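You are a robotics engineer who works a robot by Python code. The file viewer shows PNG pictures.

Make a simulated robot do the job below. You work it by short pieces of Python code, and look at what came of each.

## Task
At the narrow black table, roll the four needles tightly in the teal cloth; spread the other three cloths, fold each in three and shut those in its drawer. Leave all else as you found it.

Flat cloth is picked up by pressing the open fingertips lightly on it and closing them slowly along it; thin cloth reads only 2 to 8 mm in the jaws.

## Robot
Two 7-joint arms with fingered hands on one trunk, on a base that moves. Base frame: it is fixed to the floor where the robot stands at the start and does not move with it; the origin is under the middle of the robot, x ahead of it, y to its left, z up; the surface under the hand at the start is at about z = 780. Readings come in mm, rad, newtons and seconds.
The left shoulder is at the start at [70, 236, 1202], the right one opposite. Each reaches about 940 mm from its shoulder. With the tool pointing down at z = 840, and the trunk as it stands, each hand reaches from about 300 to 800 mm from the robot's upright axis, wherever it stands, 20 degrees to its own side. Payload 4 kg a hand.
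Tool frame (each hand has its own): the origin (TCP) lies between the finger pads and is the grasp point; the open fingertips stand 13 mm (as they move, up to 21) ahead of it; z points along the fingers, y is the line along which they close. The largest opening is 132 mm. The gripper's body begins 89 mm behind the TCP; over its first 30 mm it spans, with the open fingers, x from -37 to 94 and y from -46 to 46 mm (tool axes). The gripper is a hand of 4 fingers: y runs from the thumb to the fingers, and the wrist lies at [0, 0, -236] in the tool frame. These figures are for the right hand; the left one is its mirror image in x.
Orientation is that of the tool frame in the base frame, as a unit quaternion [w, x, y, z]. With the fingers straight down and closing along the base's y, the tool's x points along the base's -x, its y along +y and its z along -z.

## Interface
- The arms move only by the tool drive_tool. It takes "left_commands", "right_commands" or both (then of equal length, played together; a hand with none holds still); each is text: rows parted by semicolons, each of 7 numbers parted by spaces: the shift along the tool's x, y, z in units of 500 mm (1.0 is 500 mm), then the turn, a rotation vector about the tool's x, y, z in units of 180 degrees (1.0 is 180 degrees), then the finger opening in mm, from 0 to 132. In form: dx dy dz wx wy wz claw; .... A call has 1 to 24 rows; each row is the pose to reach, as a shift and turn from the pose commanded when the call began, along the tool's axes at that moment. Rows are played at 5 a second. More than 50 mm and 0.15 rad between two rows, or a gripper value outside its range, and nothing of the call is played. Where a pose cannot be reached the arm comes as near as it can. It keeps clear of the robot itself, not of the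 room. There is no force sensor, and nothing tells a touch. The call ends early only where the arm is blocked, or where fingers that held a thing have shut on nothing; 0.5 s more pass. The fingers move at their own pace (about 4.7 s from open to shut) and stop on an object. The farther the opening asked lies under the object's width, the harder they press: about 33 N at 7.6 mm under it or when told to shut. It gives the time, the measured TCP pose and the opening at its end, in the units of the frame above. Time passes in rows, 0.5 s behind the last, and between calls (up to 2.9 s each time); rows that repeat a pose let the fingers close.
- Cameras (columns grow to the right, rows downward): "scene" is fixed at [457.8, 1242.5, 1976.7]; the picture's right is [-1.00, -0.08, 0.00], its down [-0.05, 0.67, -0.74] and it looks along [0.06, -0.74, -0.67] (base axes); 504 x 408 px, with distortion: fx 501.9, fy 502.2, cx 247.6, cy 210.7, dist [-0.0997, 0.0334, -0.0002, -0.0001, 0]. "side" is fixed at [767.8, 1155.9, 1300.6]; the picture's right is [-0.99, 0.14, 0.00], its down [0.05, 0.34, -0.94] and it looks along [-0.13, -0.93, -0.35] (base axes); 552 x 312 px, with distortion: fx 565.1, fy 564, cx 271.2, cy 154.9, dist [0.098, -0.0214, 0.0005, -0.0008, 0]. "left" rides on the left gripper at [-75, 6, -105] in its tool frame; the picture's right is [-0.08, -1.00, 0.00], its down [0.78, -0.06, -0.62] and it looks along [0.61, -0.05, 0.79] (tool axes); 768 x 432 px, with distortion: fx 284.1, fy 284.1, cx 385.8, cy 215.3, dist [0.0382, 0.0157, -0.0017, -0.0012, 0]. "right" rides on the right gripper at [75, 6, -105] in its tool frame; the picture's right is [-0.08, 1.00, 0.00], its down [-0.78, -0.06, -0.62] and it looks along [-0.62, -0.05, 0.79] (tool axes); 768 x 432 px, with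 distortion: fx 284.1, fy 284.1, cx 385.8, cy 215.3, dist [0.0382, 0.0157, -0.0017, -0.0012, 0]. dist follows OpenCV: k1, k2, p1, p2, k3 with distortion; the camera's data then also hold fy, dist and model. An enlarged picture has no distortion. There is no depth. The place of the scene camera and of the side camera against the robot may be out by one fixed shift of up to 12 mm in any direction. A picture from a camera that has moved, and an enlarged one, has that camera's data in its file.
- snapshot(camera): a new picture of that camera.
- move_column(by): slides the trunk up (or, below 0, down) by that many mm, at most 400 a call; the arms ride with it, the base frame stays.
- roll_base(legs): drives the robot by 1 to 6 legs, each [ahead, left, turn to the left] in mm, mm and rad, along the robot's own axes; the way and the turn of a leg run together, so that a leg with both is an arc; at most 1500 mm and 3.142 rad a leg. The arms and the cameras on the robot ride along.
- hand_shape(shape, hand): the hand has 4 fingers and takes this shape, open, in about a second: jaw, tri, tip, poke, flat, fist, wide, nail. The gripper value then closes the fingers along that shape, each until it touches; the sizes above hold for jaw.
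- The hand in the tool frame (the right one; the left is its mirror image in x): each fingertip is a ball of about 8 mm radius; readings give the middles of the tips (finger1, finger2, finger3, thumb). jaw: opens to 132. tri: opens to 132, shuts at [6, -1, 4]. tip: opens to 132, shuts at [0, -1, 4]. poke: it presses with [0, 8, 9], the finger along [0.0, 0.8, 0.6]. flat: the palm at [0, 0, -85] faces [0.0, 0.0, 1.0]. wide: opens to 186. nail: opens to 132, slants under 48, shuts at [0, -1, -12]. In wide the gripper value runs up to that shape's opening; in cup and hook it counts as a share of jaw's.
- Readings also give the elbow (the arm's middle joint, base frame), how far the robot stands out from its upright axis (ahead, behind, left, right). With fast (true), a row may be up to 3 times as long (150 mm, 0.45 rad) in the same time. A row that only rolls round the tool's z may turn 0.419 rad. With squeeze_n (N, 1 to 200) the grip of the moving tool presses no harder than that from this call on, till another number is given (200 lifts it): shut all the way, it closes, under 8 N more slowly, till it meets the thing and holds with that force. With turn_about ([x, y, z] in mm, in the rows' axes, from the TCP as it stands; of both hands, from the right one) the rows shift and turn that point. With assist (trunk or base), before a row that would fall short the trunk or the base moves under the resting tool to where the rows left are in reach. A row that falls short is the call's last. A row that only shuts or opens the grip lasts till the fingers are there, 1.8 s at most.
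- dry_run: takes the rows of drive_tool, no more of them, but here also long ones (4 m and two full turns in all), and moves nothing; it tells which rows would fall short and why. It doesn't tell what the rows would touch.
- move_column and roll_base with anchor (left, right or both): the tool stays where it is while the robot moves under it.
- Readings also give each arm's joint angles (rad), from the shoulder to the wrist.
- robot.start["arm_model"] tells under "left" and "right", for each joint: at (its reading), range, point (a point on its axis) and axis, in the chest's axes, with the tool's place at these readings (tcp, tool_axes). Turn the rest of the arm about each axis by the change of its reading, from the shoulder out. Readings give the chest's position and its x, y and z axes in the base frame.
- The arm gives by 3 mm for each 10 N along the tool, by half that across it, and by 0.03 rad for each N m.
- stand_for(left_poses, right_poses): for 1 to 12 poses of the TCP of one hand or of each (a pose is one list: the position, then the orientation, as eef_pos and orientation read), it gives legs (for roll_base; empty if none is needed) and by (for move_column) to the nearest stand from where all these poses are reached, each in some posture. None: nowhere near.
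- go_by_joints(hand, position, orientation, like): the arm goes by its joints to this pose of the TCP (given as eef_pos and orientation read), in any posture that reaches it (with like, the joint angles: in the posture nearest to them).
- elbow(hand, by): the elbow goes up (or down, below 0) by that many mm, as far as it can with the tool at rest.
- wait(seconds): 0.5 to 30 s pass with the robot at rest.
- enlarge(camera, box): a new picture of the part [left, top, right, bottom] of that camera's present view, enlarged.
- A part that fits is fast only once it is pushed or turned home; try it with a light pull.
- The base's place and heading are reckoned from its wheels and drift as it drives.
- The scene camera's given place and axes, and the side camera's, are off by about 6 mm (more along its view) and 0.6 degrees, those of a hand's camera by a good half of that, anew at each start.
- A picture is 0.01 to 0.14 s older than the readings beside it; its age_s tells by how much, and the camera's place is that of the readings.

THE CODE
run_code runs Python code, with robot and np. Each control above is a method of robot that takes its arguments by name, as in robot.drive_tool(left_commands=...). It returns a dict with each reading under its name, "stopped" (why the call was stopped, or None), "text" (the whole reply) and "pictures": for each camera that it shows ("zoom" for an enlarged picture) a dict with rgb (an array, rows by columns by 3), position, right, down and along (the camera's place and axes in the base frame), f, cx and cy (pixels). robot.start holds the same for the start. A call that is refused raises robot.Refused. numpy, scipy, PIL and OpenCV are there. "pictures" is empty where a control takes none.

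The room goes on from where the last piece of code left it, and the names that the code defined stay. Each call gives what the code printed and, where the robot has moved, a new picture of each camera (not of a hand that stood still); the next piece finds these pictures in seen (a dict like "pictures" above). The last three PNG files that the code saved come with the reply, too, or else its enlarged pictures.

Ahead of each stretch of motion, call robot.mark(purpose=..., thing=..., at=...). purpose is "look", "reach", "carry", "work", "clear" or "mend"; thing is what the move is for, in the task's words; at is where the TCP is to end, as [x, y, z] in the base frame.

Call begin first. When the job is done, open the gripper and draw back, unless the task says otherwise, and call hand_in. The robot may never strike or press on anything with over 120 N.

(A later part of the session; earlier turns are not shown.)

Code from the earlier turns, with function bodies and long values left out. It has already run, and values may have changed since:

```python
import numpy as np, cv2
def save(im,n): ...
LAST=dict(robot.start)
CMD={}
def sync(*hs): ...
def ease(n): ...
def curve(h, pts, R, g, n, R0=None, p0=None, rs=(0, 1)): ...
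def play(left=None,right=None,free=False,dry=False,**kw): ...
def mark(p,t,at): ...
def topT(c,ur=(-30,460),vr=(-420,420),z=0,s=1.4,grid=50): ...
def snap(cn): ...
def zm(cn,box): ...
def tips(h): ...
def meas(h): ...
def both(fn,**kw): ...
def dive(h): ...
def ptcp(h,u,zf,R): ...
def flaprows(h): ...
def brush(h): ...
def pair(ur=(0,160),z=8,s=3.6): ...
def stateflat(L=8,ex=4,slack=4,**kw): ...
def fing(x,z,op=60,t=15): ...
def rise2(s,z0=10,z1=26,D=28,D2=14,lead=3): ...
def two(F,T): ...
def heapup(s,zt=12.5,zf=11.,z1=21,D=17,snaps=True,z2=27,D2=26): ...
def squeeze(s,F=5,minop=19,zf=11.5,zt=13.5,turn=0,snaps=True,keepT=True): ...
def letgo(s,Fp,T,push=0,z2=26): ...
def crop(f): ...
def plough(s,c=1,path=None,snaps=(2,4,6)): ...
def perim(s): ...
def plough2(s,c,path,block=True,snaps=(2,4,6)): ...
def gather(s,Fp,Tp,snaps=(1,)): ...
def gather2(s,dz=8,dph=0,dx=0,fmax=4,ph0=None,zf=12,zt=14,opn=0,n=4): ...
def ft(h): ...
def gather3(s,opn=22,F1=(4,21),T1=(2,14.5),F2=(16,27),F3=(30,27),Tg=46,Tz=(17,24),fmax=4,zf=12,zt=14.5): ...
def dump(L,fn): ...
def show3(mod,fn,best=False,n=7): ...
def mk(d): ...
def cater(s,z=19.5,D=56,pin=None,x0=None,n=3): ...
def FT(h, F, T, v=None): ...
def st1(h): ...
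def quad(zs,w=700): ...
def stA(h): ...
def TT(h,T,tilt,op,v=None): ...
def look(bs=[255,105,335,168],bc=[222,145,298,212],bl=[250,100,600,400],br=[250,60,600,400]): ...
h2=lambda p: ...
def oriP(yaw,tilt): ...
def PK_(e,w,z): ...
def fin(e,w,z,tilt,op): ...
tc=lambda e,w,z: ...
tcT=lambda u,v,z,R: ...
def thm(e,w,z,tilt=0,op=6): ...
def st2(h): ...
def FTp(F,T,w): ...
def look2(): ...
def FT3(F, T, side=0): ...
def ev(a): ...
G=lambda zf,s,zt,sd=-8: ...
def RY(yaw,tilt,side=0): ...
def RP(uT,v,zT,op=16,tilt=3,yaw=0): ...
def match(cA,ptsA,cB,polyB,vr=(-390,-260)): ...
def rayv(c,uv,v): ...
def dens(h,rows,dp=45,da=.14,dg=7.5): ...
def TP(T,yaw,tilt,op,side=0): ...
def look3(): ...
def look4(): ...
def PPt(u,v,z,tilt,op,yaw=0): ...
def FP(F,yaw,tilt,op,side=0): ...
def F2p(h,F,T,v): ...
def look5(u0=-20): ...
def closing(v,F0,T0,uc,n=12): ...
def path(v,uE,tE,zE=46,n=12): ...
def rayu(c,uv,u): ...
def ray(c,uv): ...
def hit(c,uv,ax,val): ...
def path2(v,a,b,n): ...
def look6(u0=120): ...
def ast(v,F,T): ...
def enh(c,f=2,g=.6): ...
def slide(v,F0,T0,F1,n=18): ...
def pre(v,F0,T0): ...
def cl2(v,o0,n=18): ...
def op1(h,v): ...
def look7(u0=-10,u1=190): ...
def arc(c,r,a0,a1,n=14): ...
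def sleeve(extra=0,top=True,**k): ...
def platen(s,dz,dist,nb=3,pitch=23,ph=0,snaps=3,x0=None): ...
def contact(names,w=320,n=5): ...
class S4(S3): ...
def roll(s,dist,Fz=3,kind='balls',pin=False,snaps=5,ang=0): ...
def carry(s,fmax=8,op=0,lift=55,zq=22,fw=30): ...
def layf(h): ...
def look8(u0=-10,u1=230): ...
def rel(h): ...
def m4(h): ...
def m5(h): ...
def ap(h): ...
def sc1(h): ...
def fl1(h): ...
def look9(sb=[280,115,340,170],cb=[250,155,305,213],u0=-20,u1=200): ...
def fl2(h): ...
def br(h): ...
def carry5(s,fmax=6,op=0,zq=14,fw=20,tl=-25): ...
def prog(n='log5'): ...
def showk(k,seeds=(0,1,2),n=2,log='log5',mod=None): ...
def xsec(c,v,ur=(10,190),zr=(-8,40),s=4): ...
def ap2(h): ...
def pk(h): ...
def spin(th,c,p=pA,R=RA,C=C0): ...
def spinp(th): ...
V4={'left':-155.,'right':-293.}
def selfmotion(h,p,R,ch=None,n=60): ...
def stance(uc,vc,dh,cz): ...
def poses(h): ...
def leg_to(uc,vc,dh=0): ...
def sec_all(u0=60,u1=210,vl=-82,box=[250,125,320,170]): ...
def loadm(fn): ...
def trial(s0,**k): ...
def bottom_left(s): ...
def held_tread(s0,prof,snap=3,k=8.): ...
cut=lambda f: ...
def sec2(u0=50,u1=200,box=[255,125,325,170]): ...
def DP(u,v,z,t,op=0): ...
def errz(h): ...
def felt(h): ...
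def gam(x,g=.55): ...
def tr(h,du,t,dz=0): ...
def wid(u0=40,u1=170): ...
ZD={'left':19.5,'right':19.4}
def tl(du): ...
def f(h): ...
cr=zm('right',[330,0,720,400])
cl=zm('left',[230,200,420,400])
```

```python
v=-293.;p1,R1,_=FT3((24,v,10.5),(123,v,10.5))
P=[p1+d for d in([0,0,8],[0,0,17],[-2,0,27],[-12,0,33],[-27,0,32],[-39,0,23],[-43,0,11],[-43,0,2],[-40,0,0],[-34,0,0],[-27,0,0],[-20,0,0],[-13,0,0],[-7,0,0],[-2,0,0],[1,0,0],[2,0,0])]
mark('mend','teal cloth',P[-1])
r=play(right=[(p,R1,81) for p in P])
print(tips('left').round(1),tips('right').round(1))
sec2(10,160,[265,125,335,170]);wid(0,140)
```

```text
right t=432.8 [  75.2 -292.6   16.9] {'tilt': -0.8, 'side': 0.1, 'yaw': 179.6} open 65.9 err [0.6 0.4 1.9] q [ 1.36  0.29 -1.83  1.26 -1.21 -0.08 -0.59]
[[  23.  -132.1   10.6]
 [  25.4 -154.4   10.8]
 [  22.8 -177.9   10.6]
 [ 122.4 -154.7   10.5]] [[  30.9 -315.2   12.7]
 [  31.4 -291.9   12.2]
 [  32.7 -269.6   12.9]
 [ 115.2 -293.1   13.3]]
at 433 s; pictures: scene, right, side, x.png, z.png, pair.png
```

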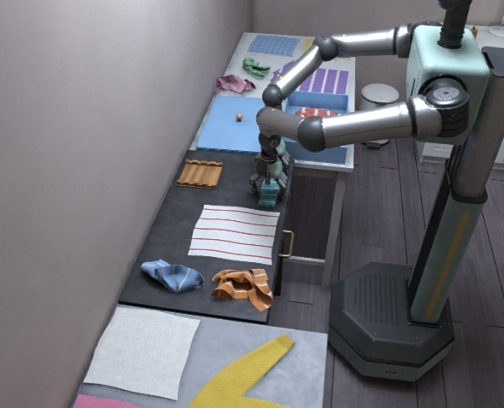

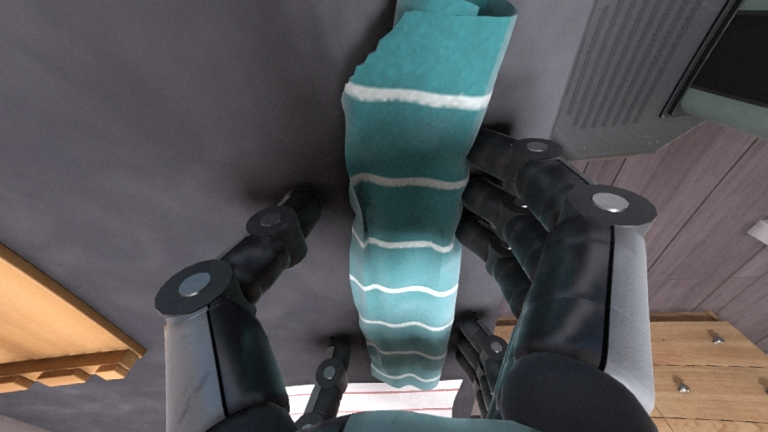

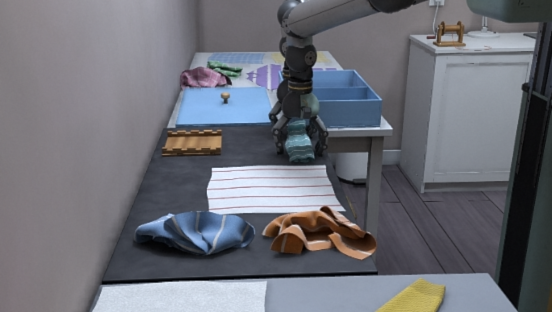

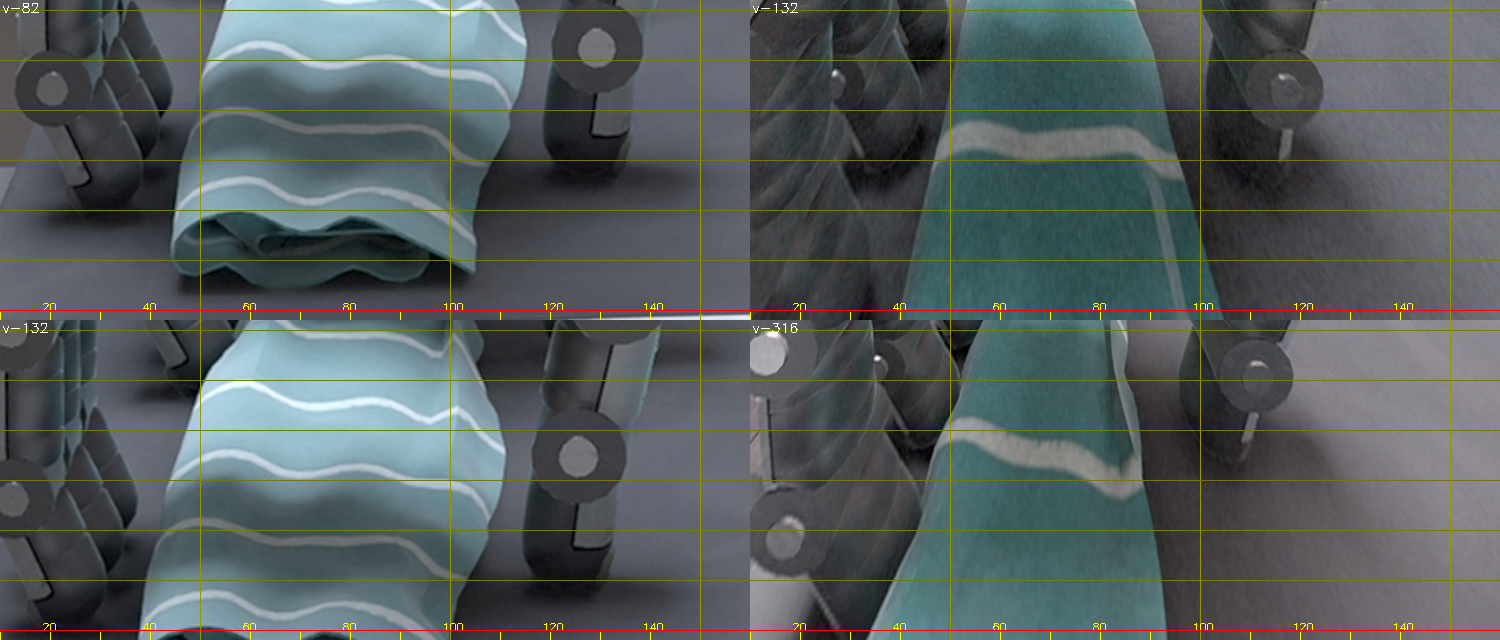

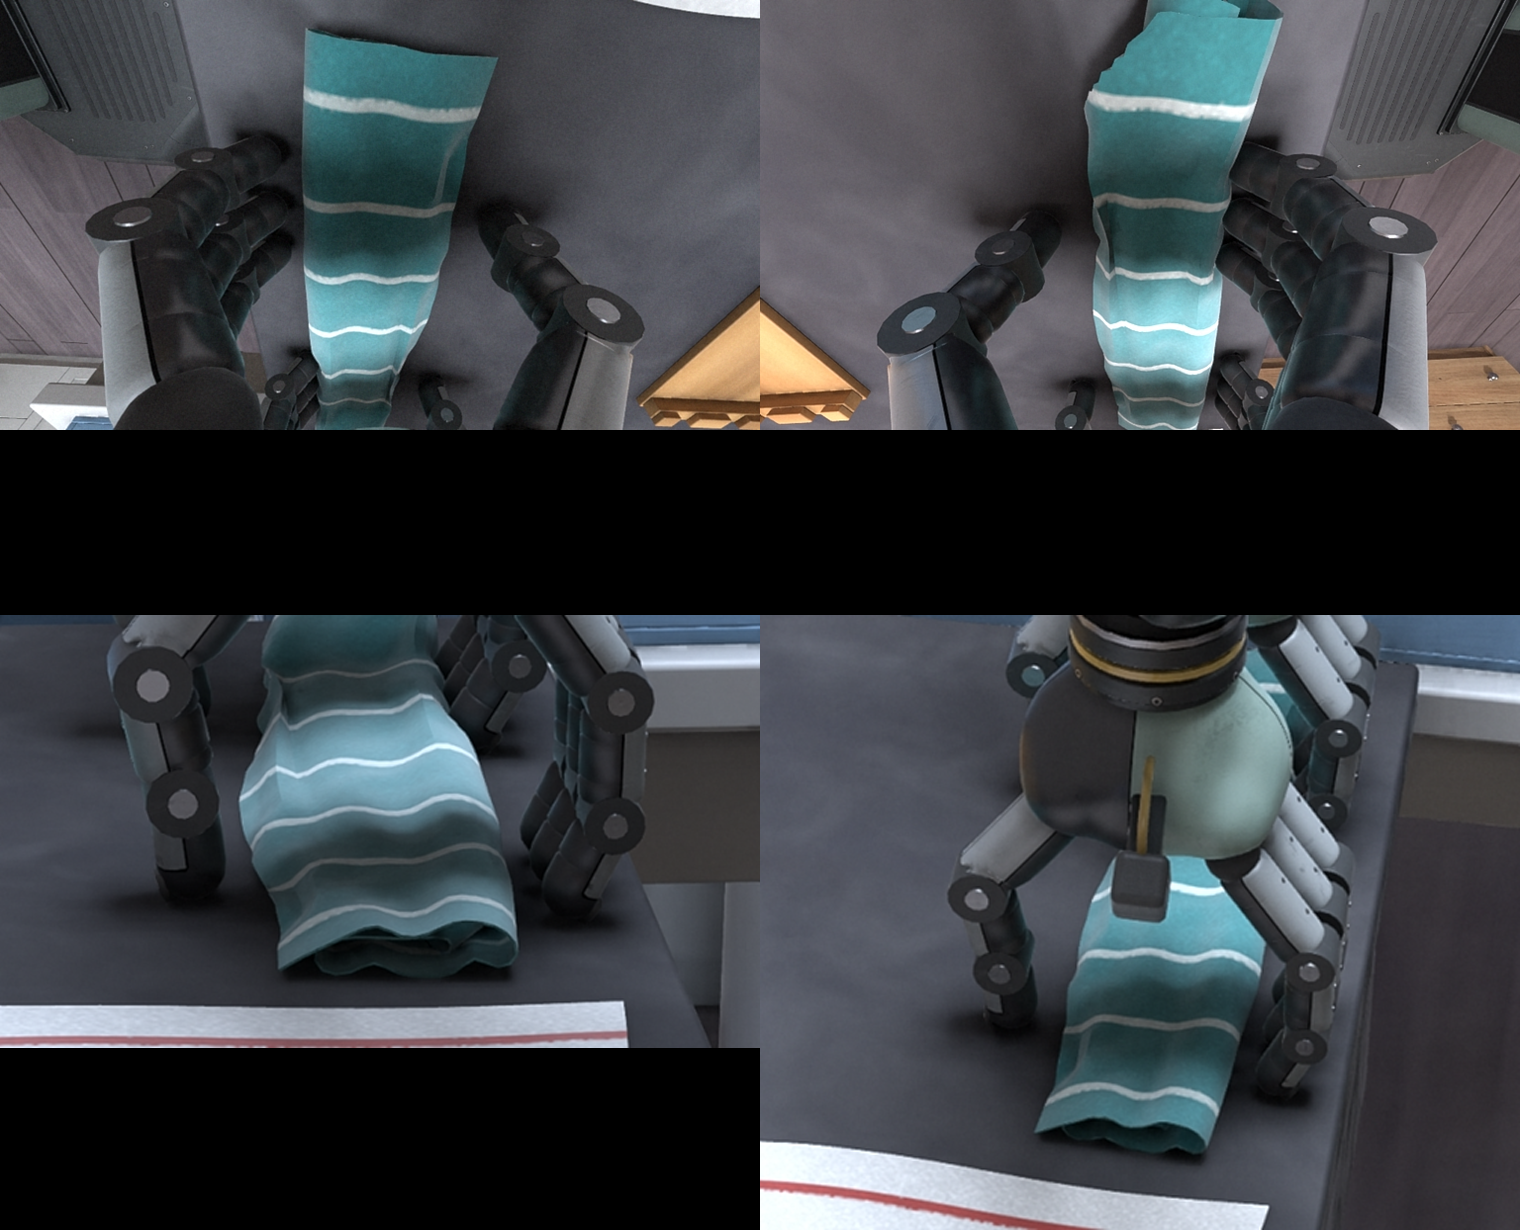

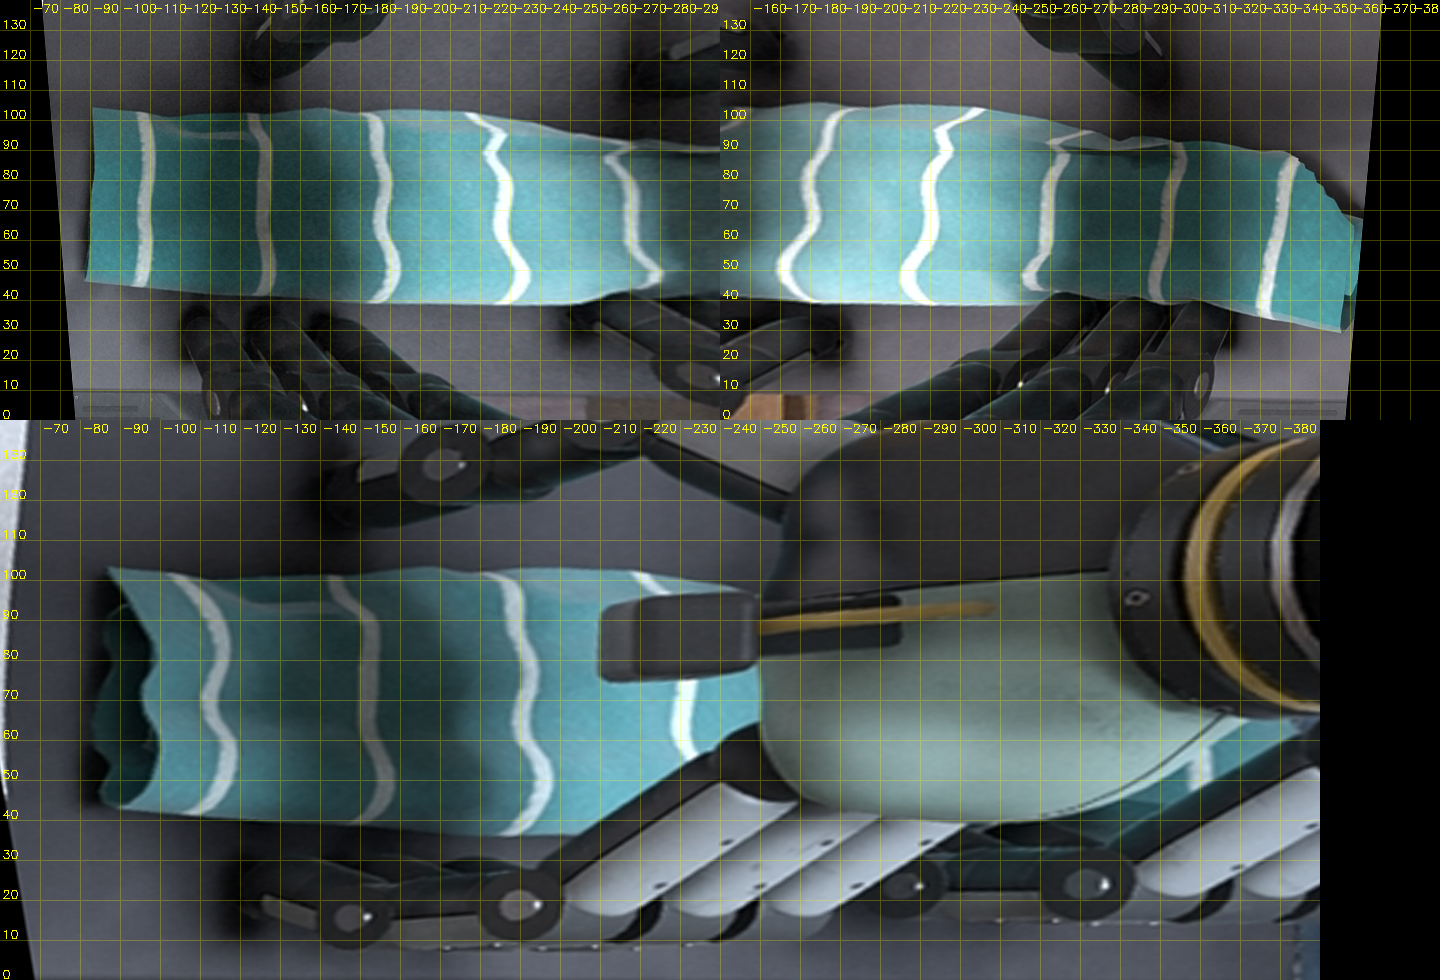

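```python
def f(h):
    v=V4[h];rows=[];o0=81 if h=='left' else 66;c0=73.5;z=10.5 if h=='left' else 11.
    for s in np.r_[np.linspace(0,1,11)[1:],1]:
        op=o0+(28-o0)*s;c=c0+(70-c0)*s;rows.append(FT3((c-9-op/2,v,z),(c+9+op/2,v,z)))
    return rows
mark('work','teal cloth',f('left')[-1][0])
r=both(f,squeeze_n=8)
print(tips('left').round(1),tips('right').round(1))
sec2(0,150,[265,125,335,170]);wid(0,140)
```

```text
STOPPED stopped in row 3 (left hand): the held thing left the tool; the commanded pose is now the measured one
left t=435.0 [  72.  -154.8   15.1] {'tilt': -0.8, 'side': -0.0, 'yaw': 179.9} open 64.5 err [2.9 0.2 0.1] q [ 1.33  0.16 -1.78  1.18 -1.25 -0.12 -0.55]
right t=435.0 [  71.8 -292.8   17.3] {'tilt': -0.8, 'side': -0.0, 'yaw': 179.7} open 57.5 err [2.7 0.2 1.8] q [ 1.36  0.3  -1.83  1.29 -1.22 -0.09 -0.58]
[[  31.9 -132.4   10.9]
 [  31.5 -154.9    9.8]
 [  32.2 -177.8   11.3]
 [ 114.2 -154.9   11.6]] [[  35.9 -315.9   12.3]
 [  36.8 -293.5   12.5]
 [  36.9 -269.9   13.2]
 [ 111.8 -293.2   13.7]]
at 435 s; pictures: scene, right, left, side, x.png, z.png, pair.png
```

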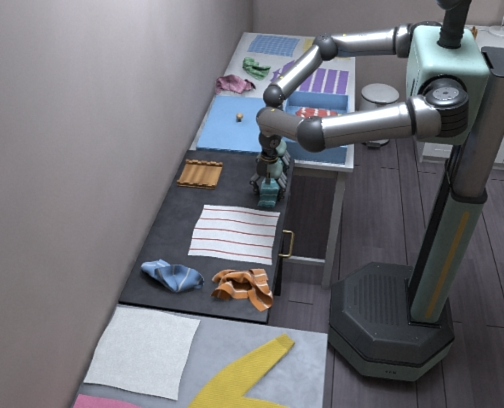

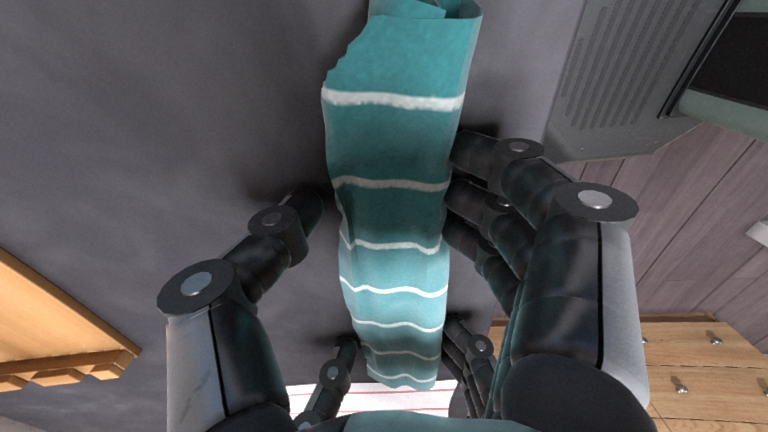

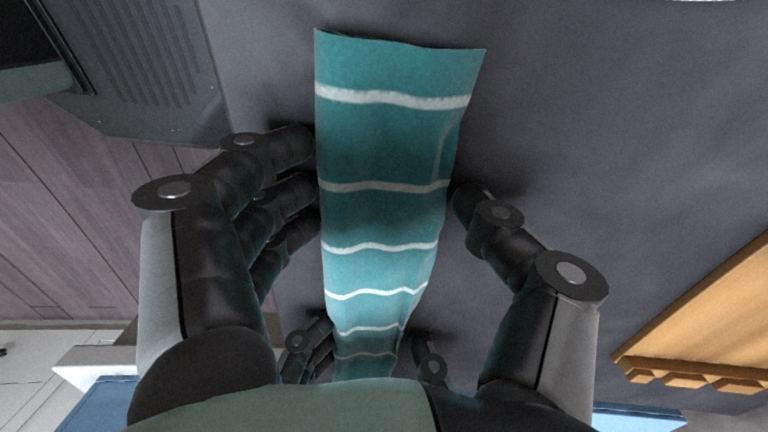

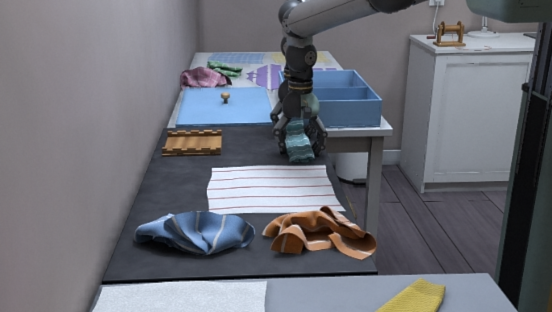

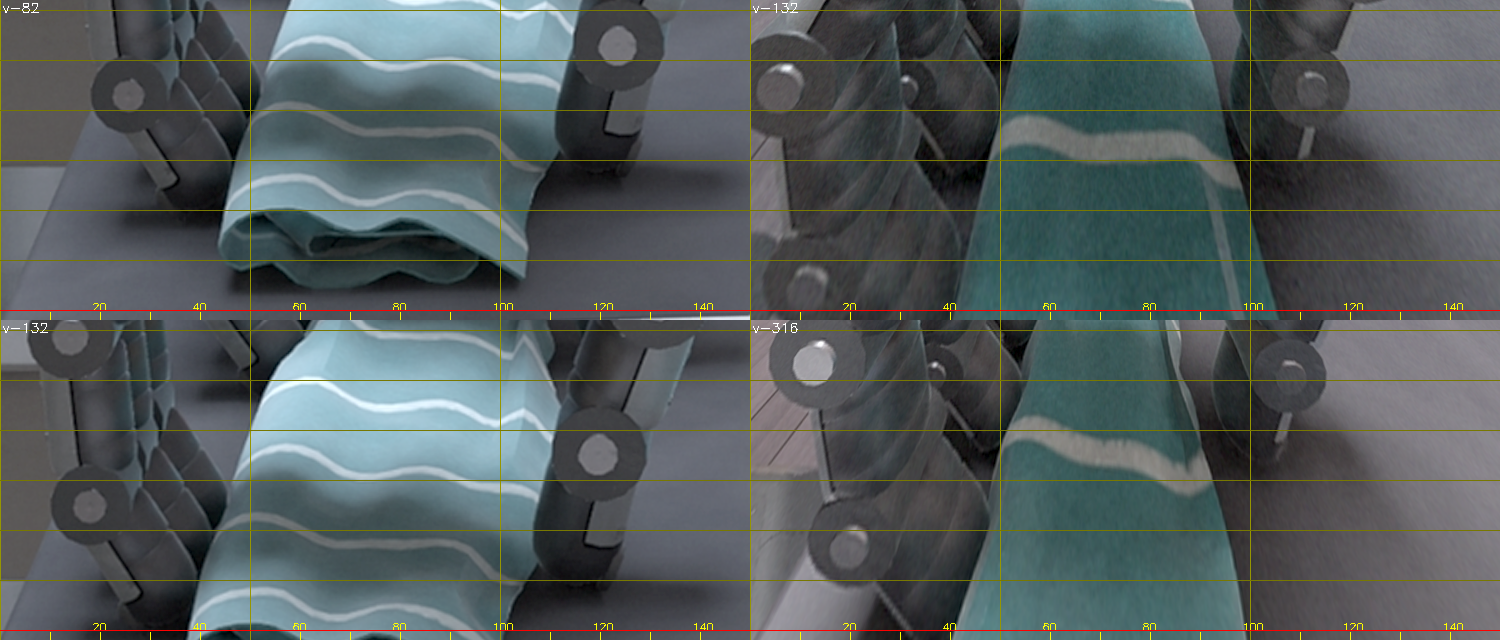

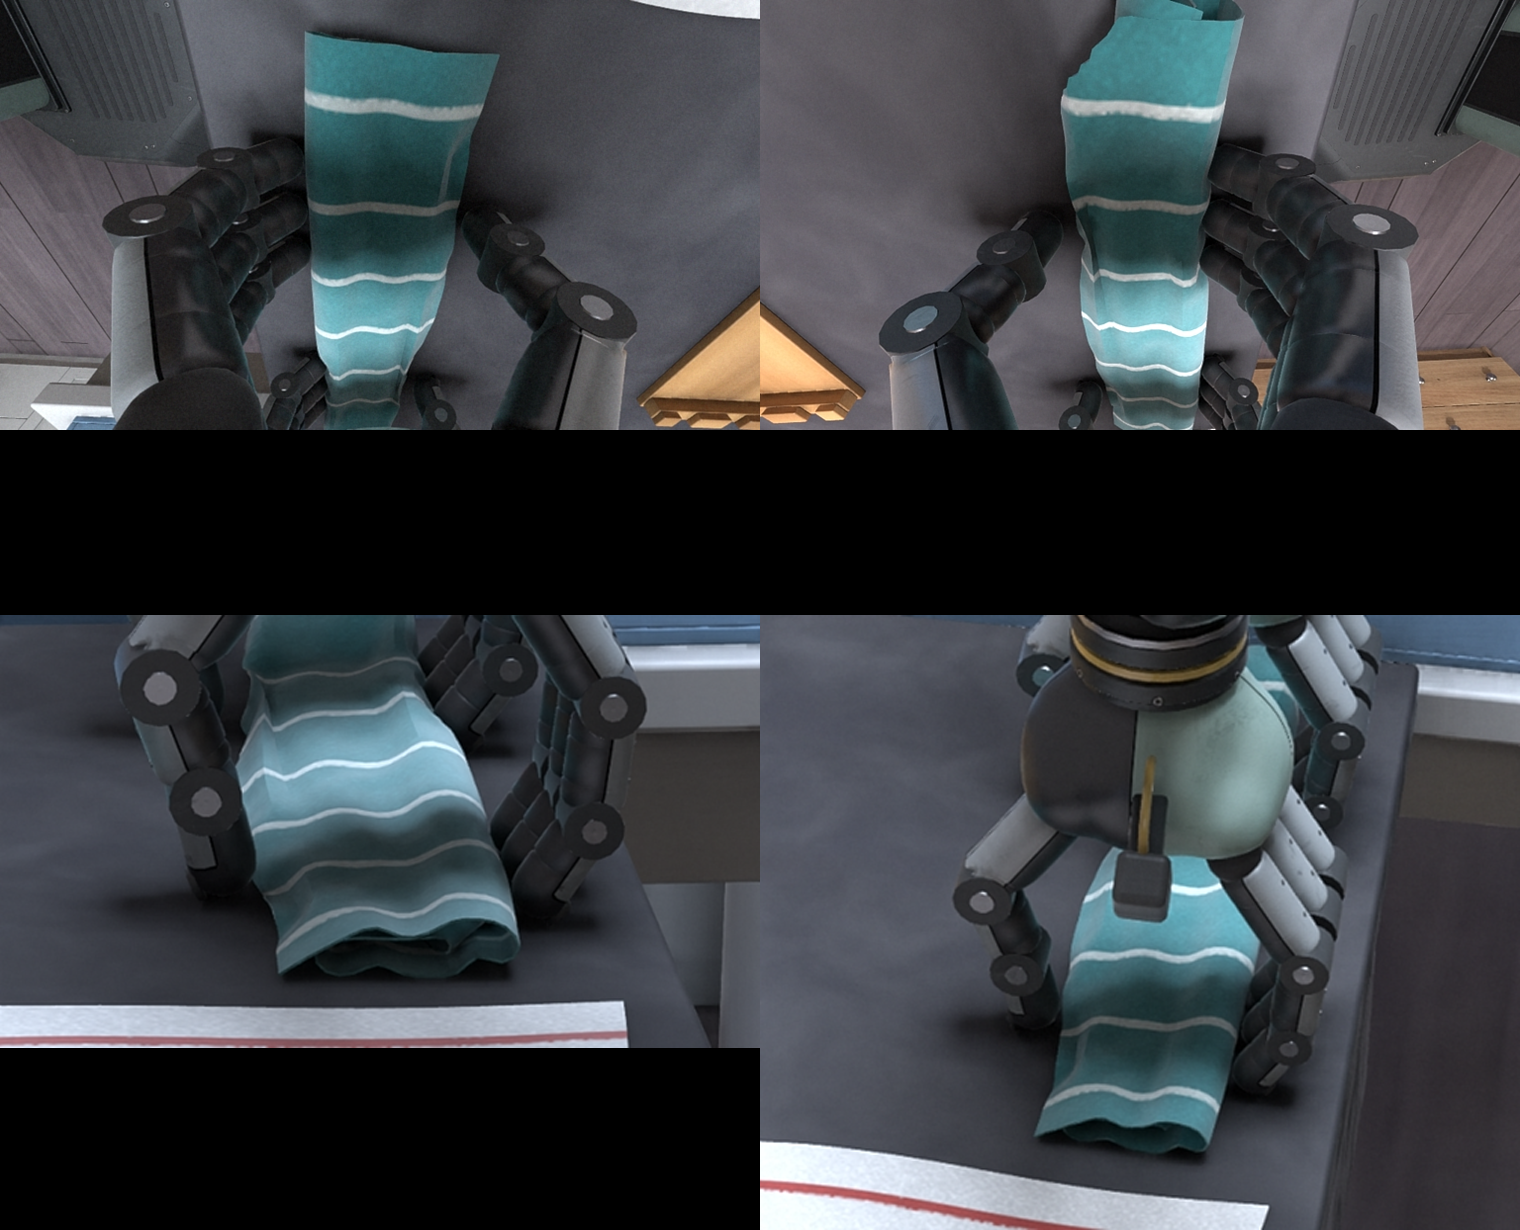

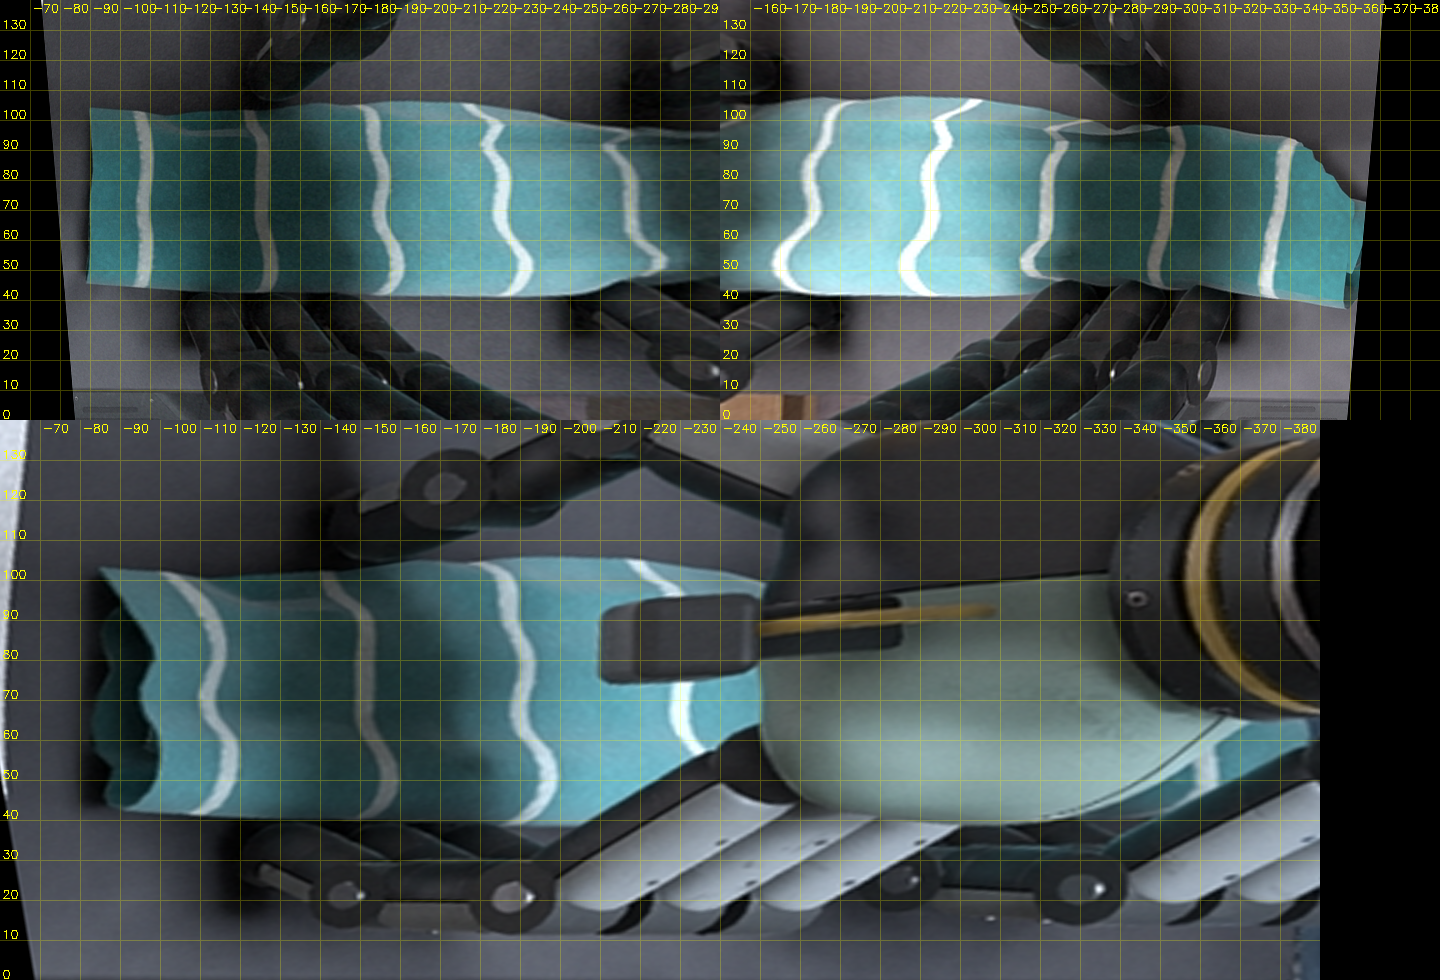

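```python
sync()
def f(h):
    v=V4[h];rows=[];o0=63 if h=='left' else 56;c0=72.8;z=10.3 if h=='left' else 10.3
    for s in np.r_[np.linspace(0,1,8)[1:],1]:
        op=o0+(29-o0)*s;c=c0+(71-c0)*s;rows.append(FT3((c-9-op/2,v,z),(c+9+op/2,v,z)))
    return rows
r=both(f,squeeze_n=8)
print(tips('left').round(1),tips('right').round(1))
sec2(0,150,[265,125,335,170]);wid(0,140)
```

```text
left t=437.7 [  69.6 -154.2   15.2] {'tilt': -1.4, 'side': -0.1, 'yaw': 179.9} open 25.4 err [-0.5  0.8  0.4] q [ 1.32  0.16 -1.78  1.17 -1.25 -0.11 -0.56]
right t=437.7 [  69.8 -293.    16. ] {'tilt': -1.1, 'side': 0.2, 'yaw': -179.8} open 27.0 err [-0.3  0.   1.2] q [ 1.36  0.3  -1.83  1.28 -1.22 -0.09 -0.58]
[[  50.5 -130.6   10.9]
 [  49.7 -154.8   10.8]
 [  50.4 -176.8   12. ]
 [  88.4 -154.4   13. ]] [[  49.7 -315.8   11.9]
 [  49.5 -293.3   12.8]
 [  50.1 -269.4   11.9]
 [  87.5 -293.3   14.1]]
at 438 s; pictures: scene, right, left, side, x.png, z.png, pair.png
```

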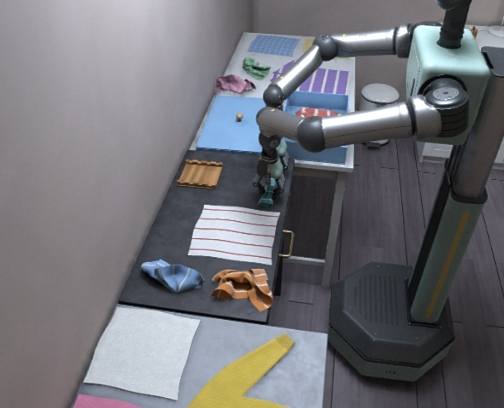

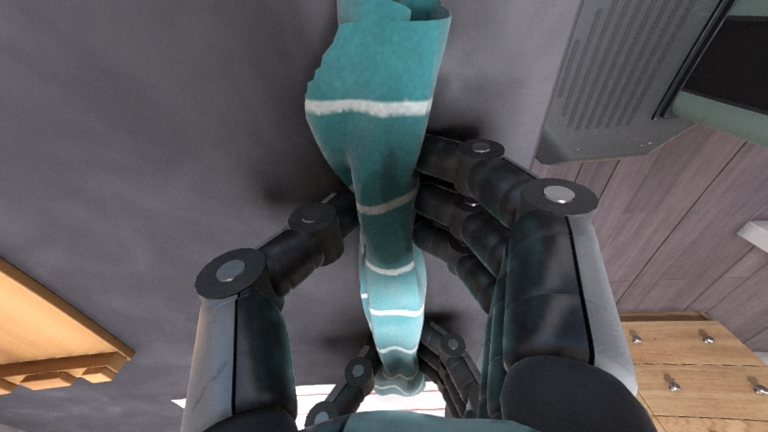

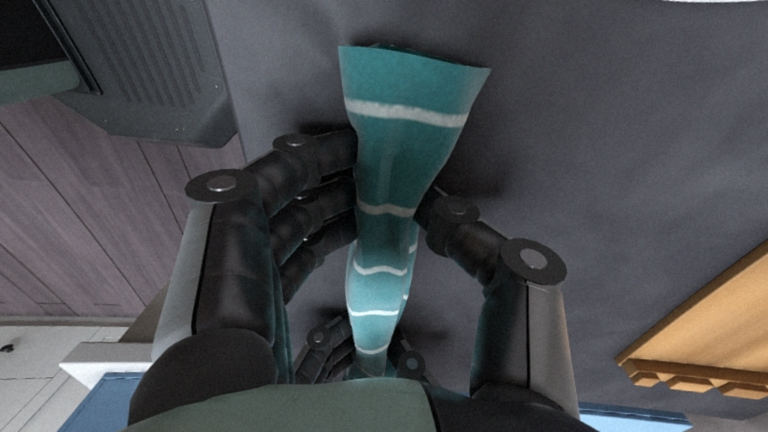

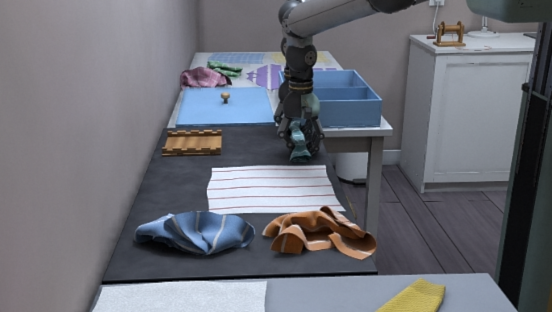

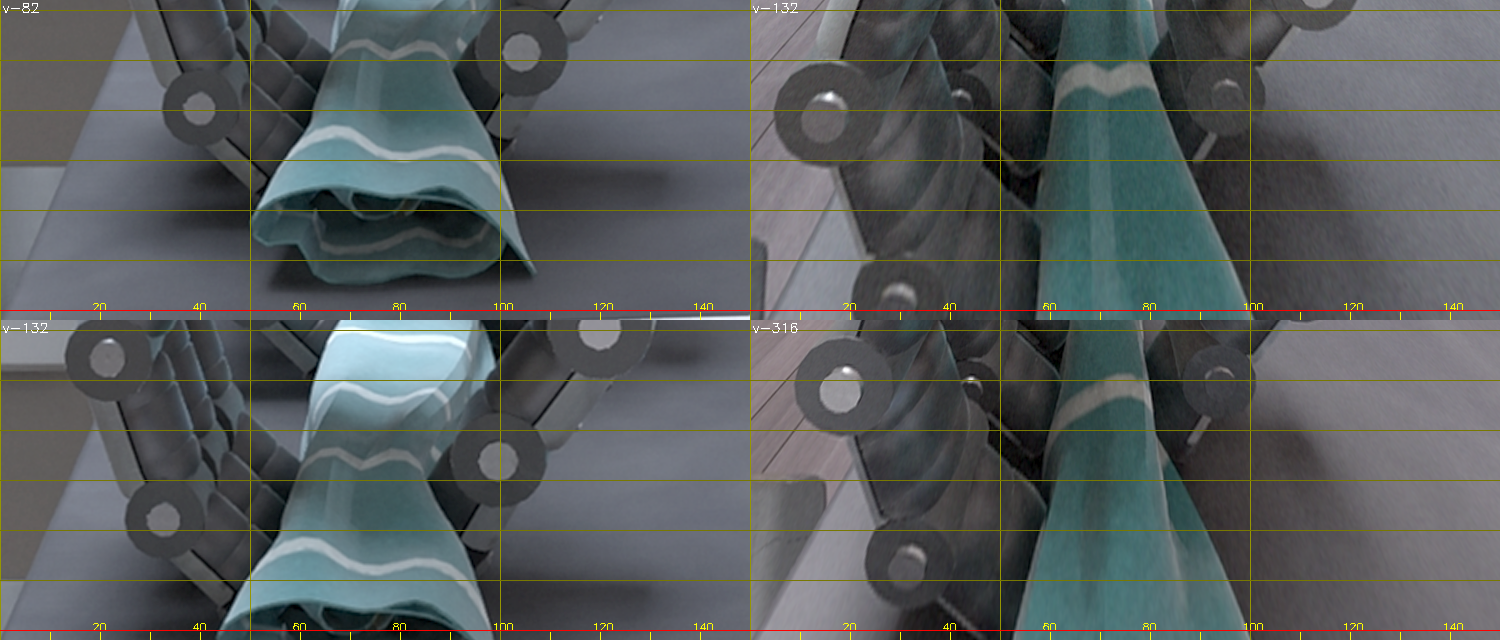

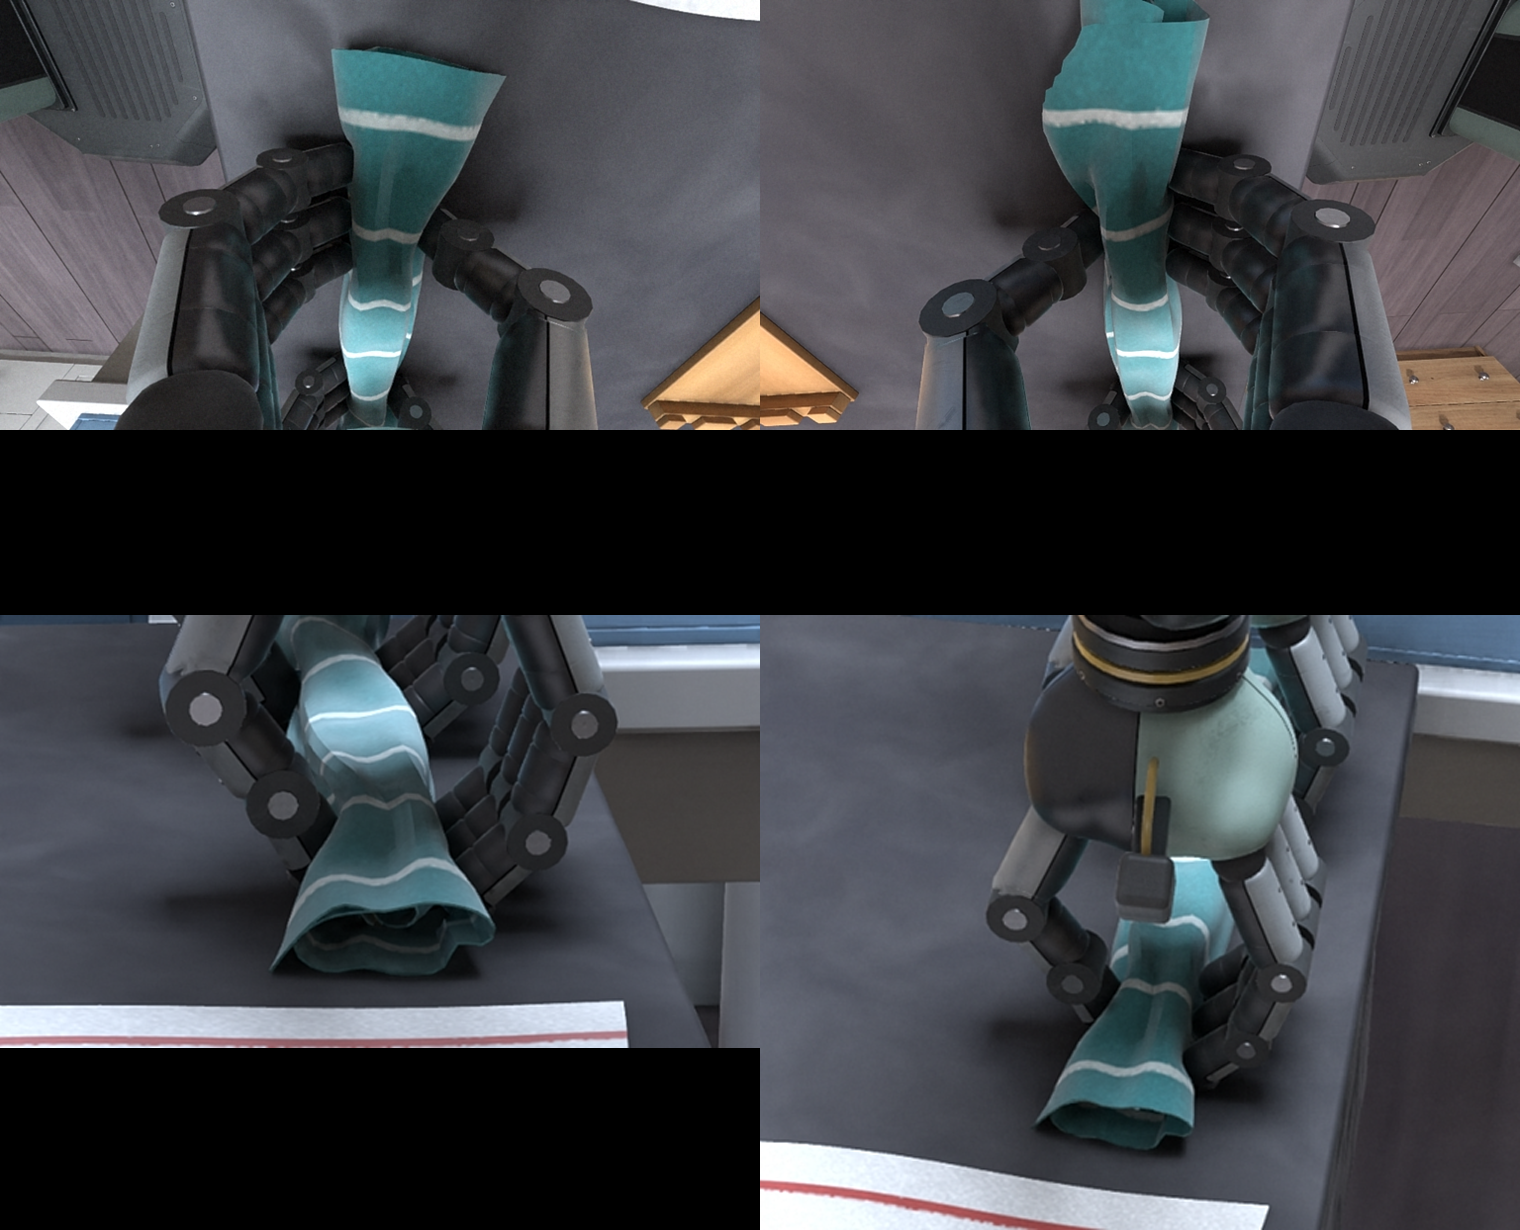

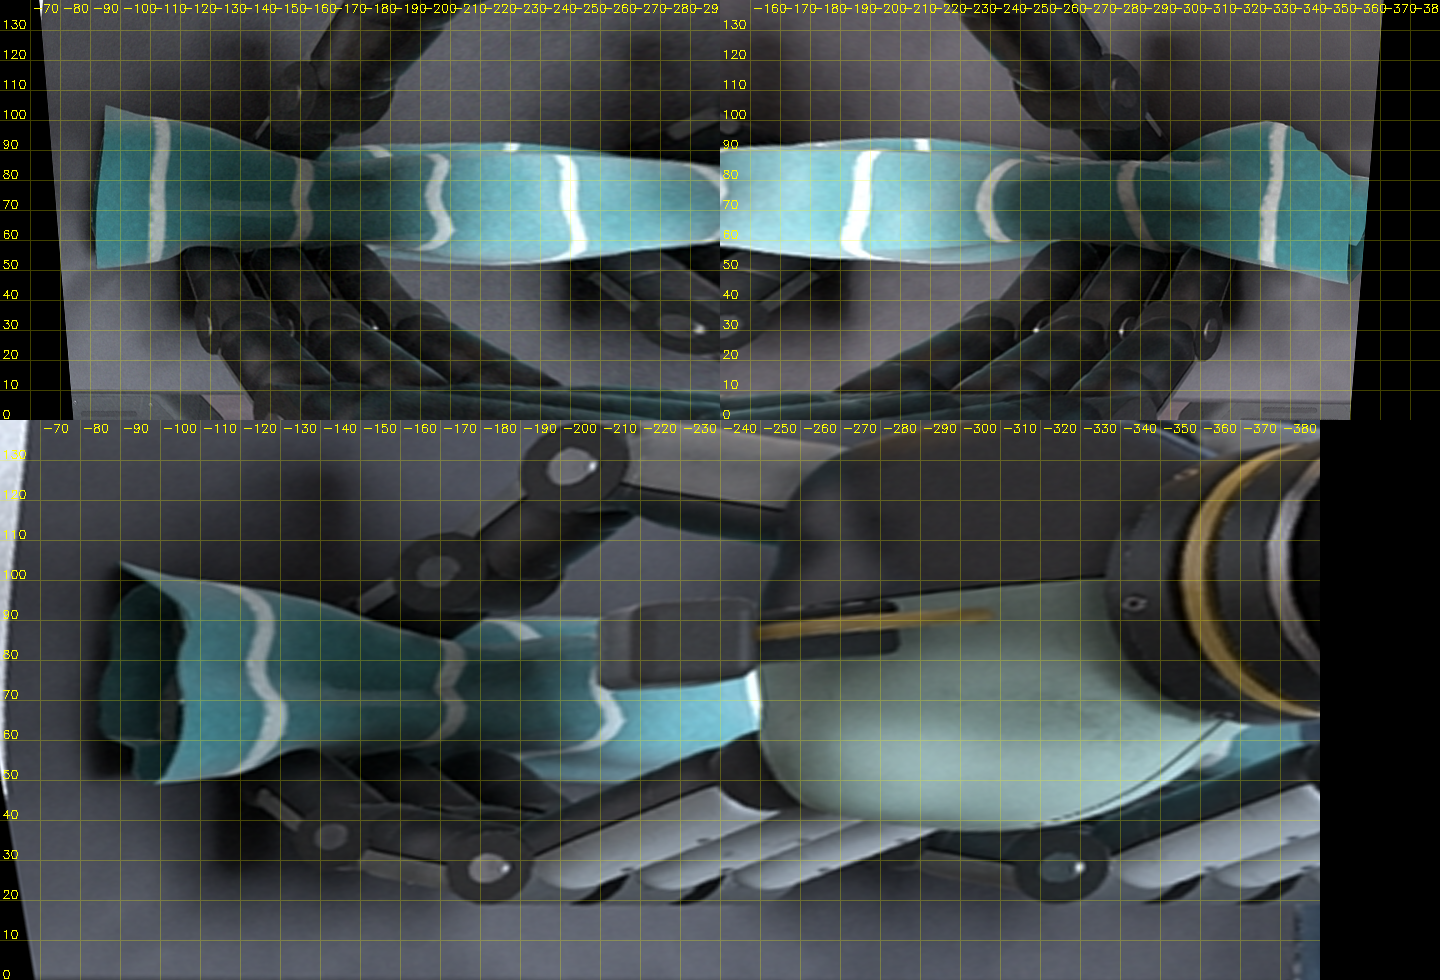

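```python
def f(h):
    v=V4[h];p,R=CMD[h]
    return [(p+[0,0,dz],R,op) for dz,op in((0,34),(0,40),(0,46),(1,52),(4,58),(10,62),(18,62),(27,62),(34,62),(38,62))]
mark('clear','teal cloth',f('left')[-1][0])
r=both(f)
print(tips('left').round(1),tips('right').round(1))
sec2(0,150,[265,125,335,170]);wid(0,140)
```

```text
left t=441.2 [  70.4 -154.4   52.5] {'tilt': -1.4, 'side': -0.1, 'yaw': 179.9} open 62.4 err [ 0.3  0.6 -0.3] q [ 1.41  0.18 -1.8   1.26 -1.28 -0.05 -0.48]
right t=441.2 [  70.3 -292.4   52.5] {'tilt': -1.1, 'side': 0.1, 'yaw': -179.8} open 62.6 err [ 0.2  0.6 -0.3] q [ 1.42  0.33 -1.8   1.36 -1.28 -0.07 -0.54]
[[  31.2 -131.4   48.8]
 [  31.1 -154.4   48.4]
 [  31.6 -177.7   48.2]
 [ 110.9 -154.8   47.9]] [[  30.8 -315.7   47.2]
 [  31.3 -292.2   47.6]
 [  31.  -270.2   48.5]
 [ 111.5 -292.1   47.7]]
at 441 s; pictures: scene, right, left, side, x.png, z.png, pair.png
```

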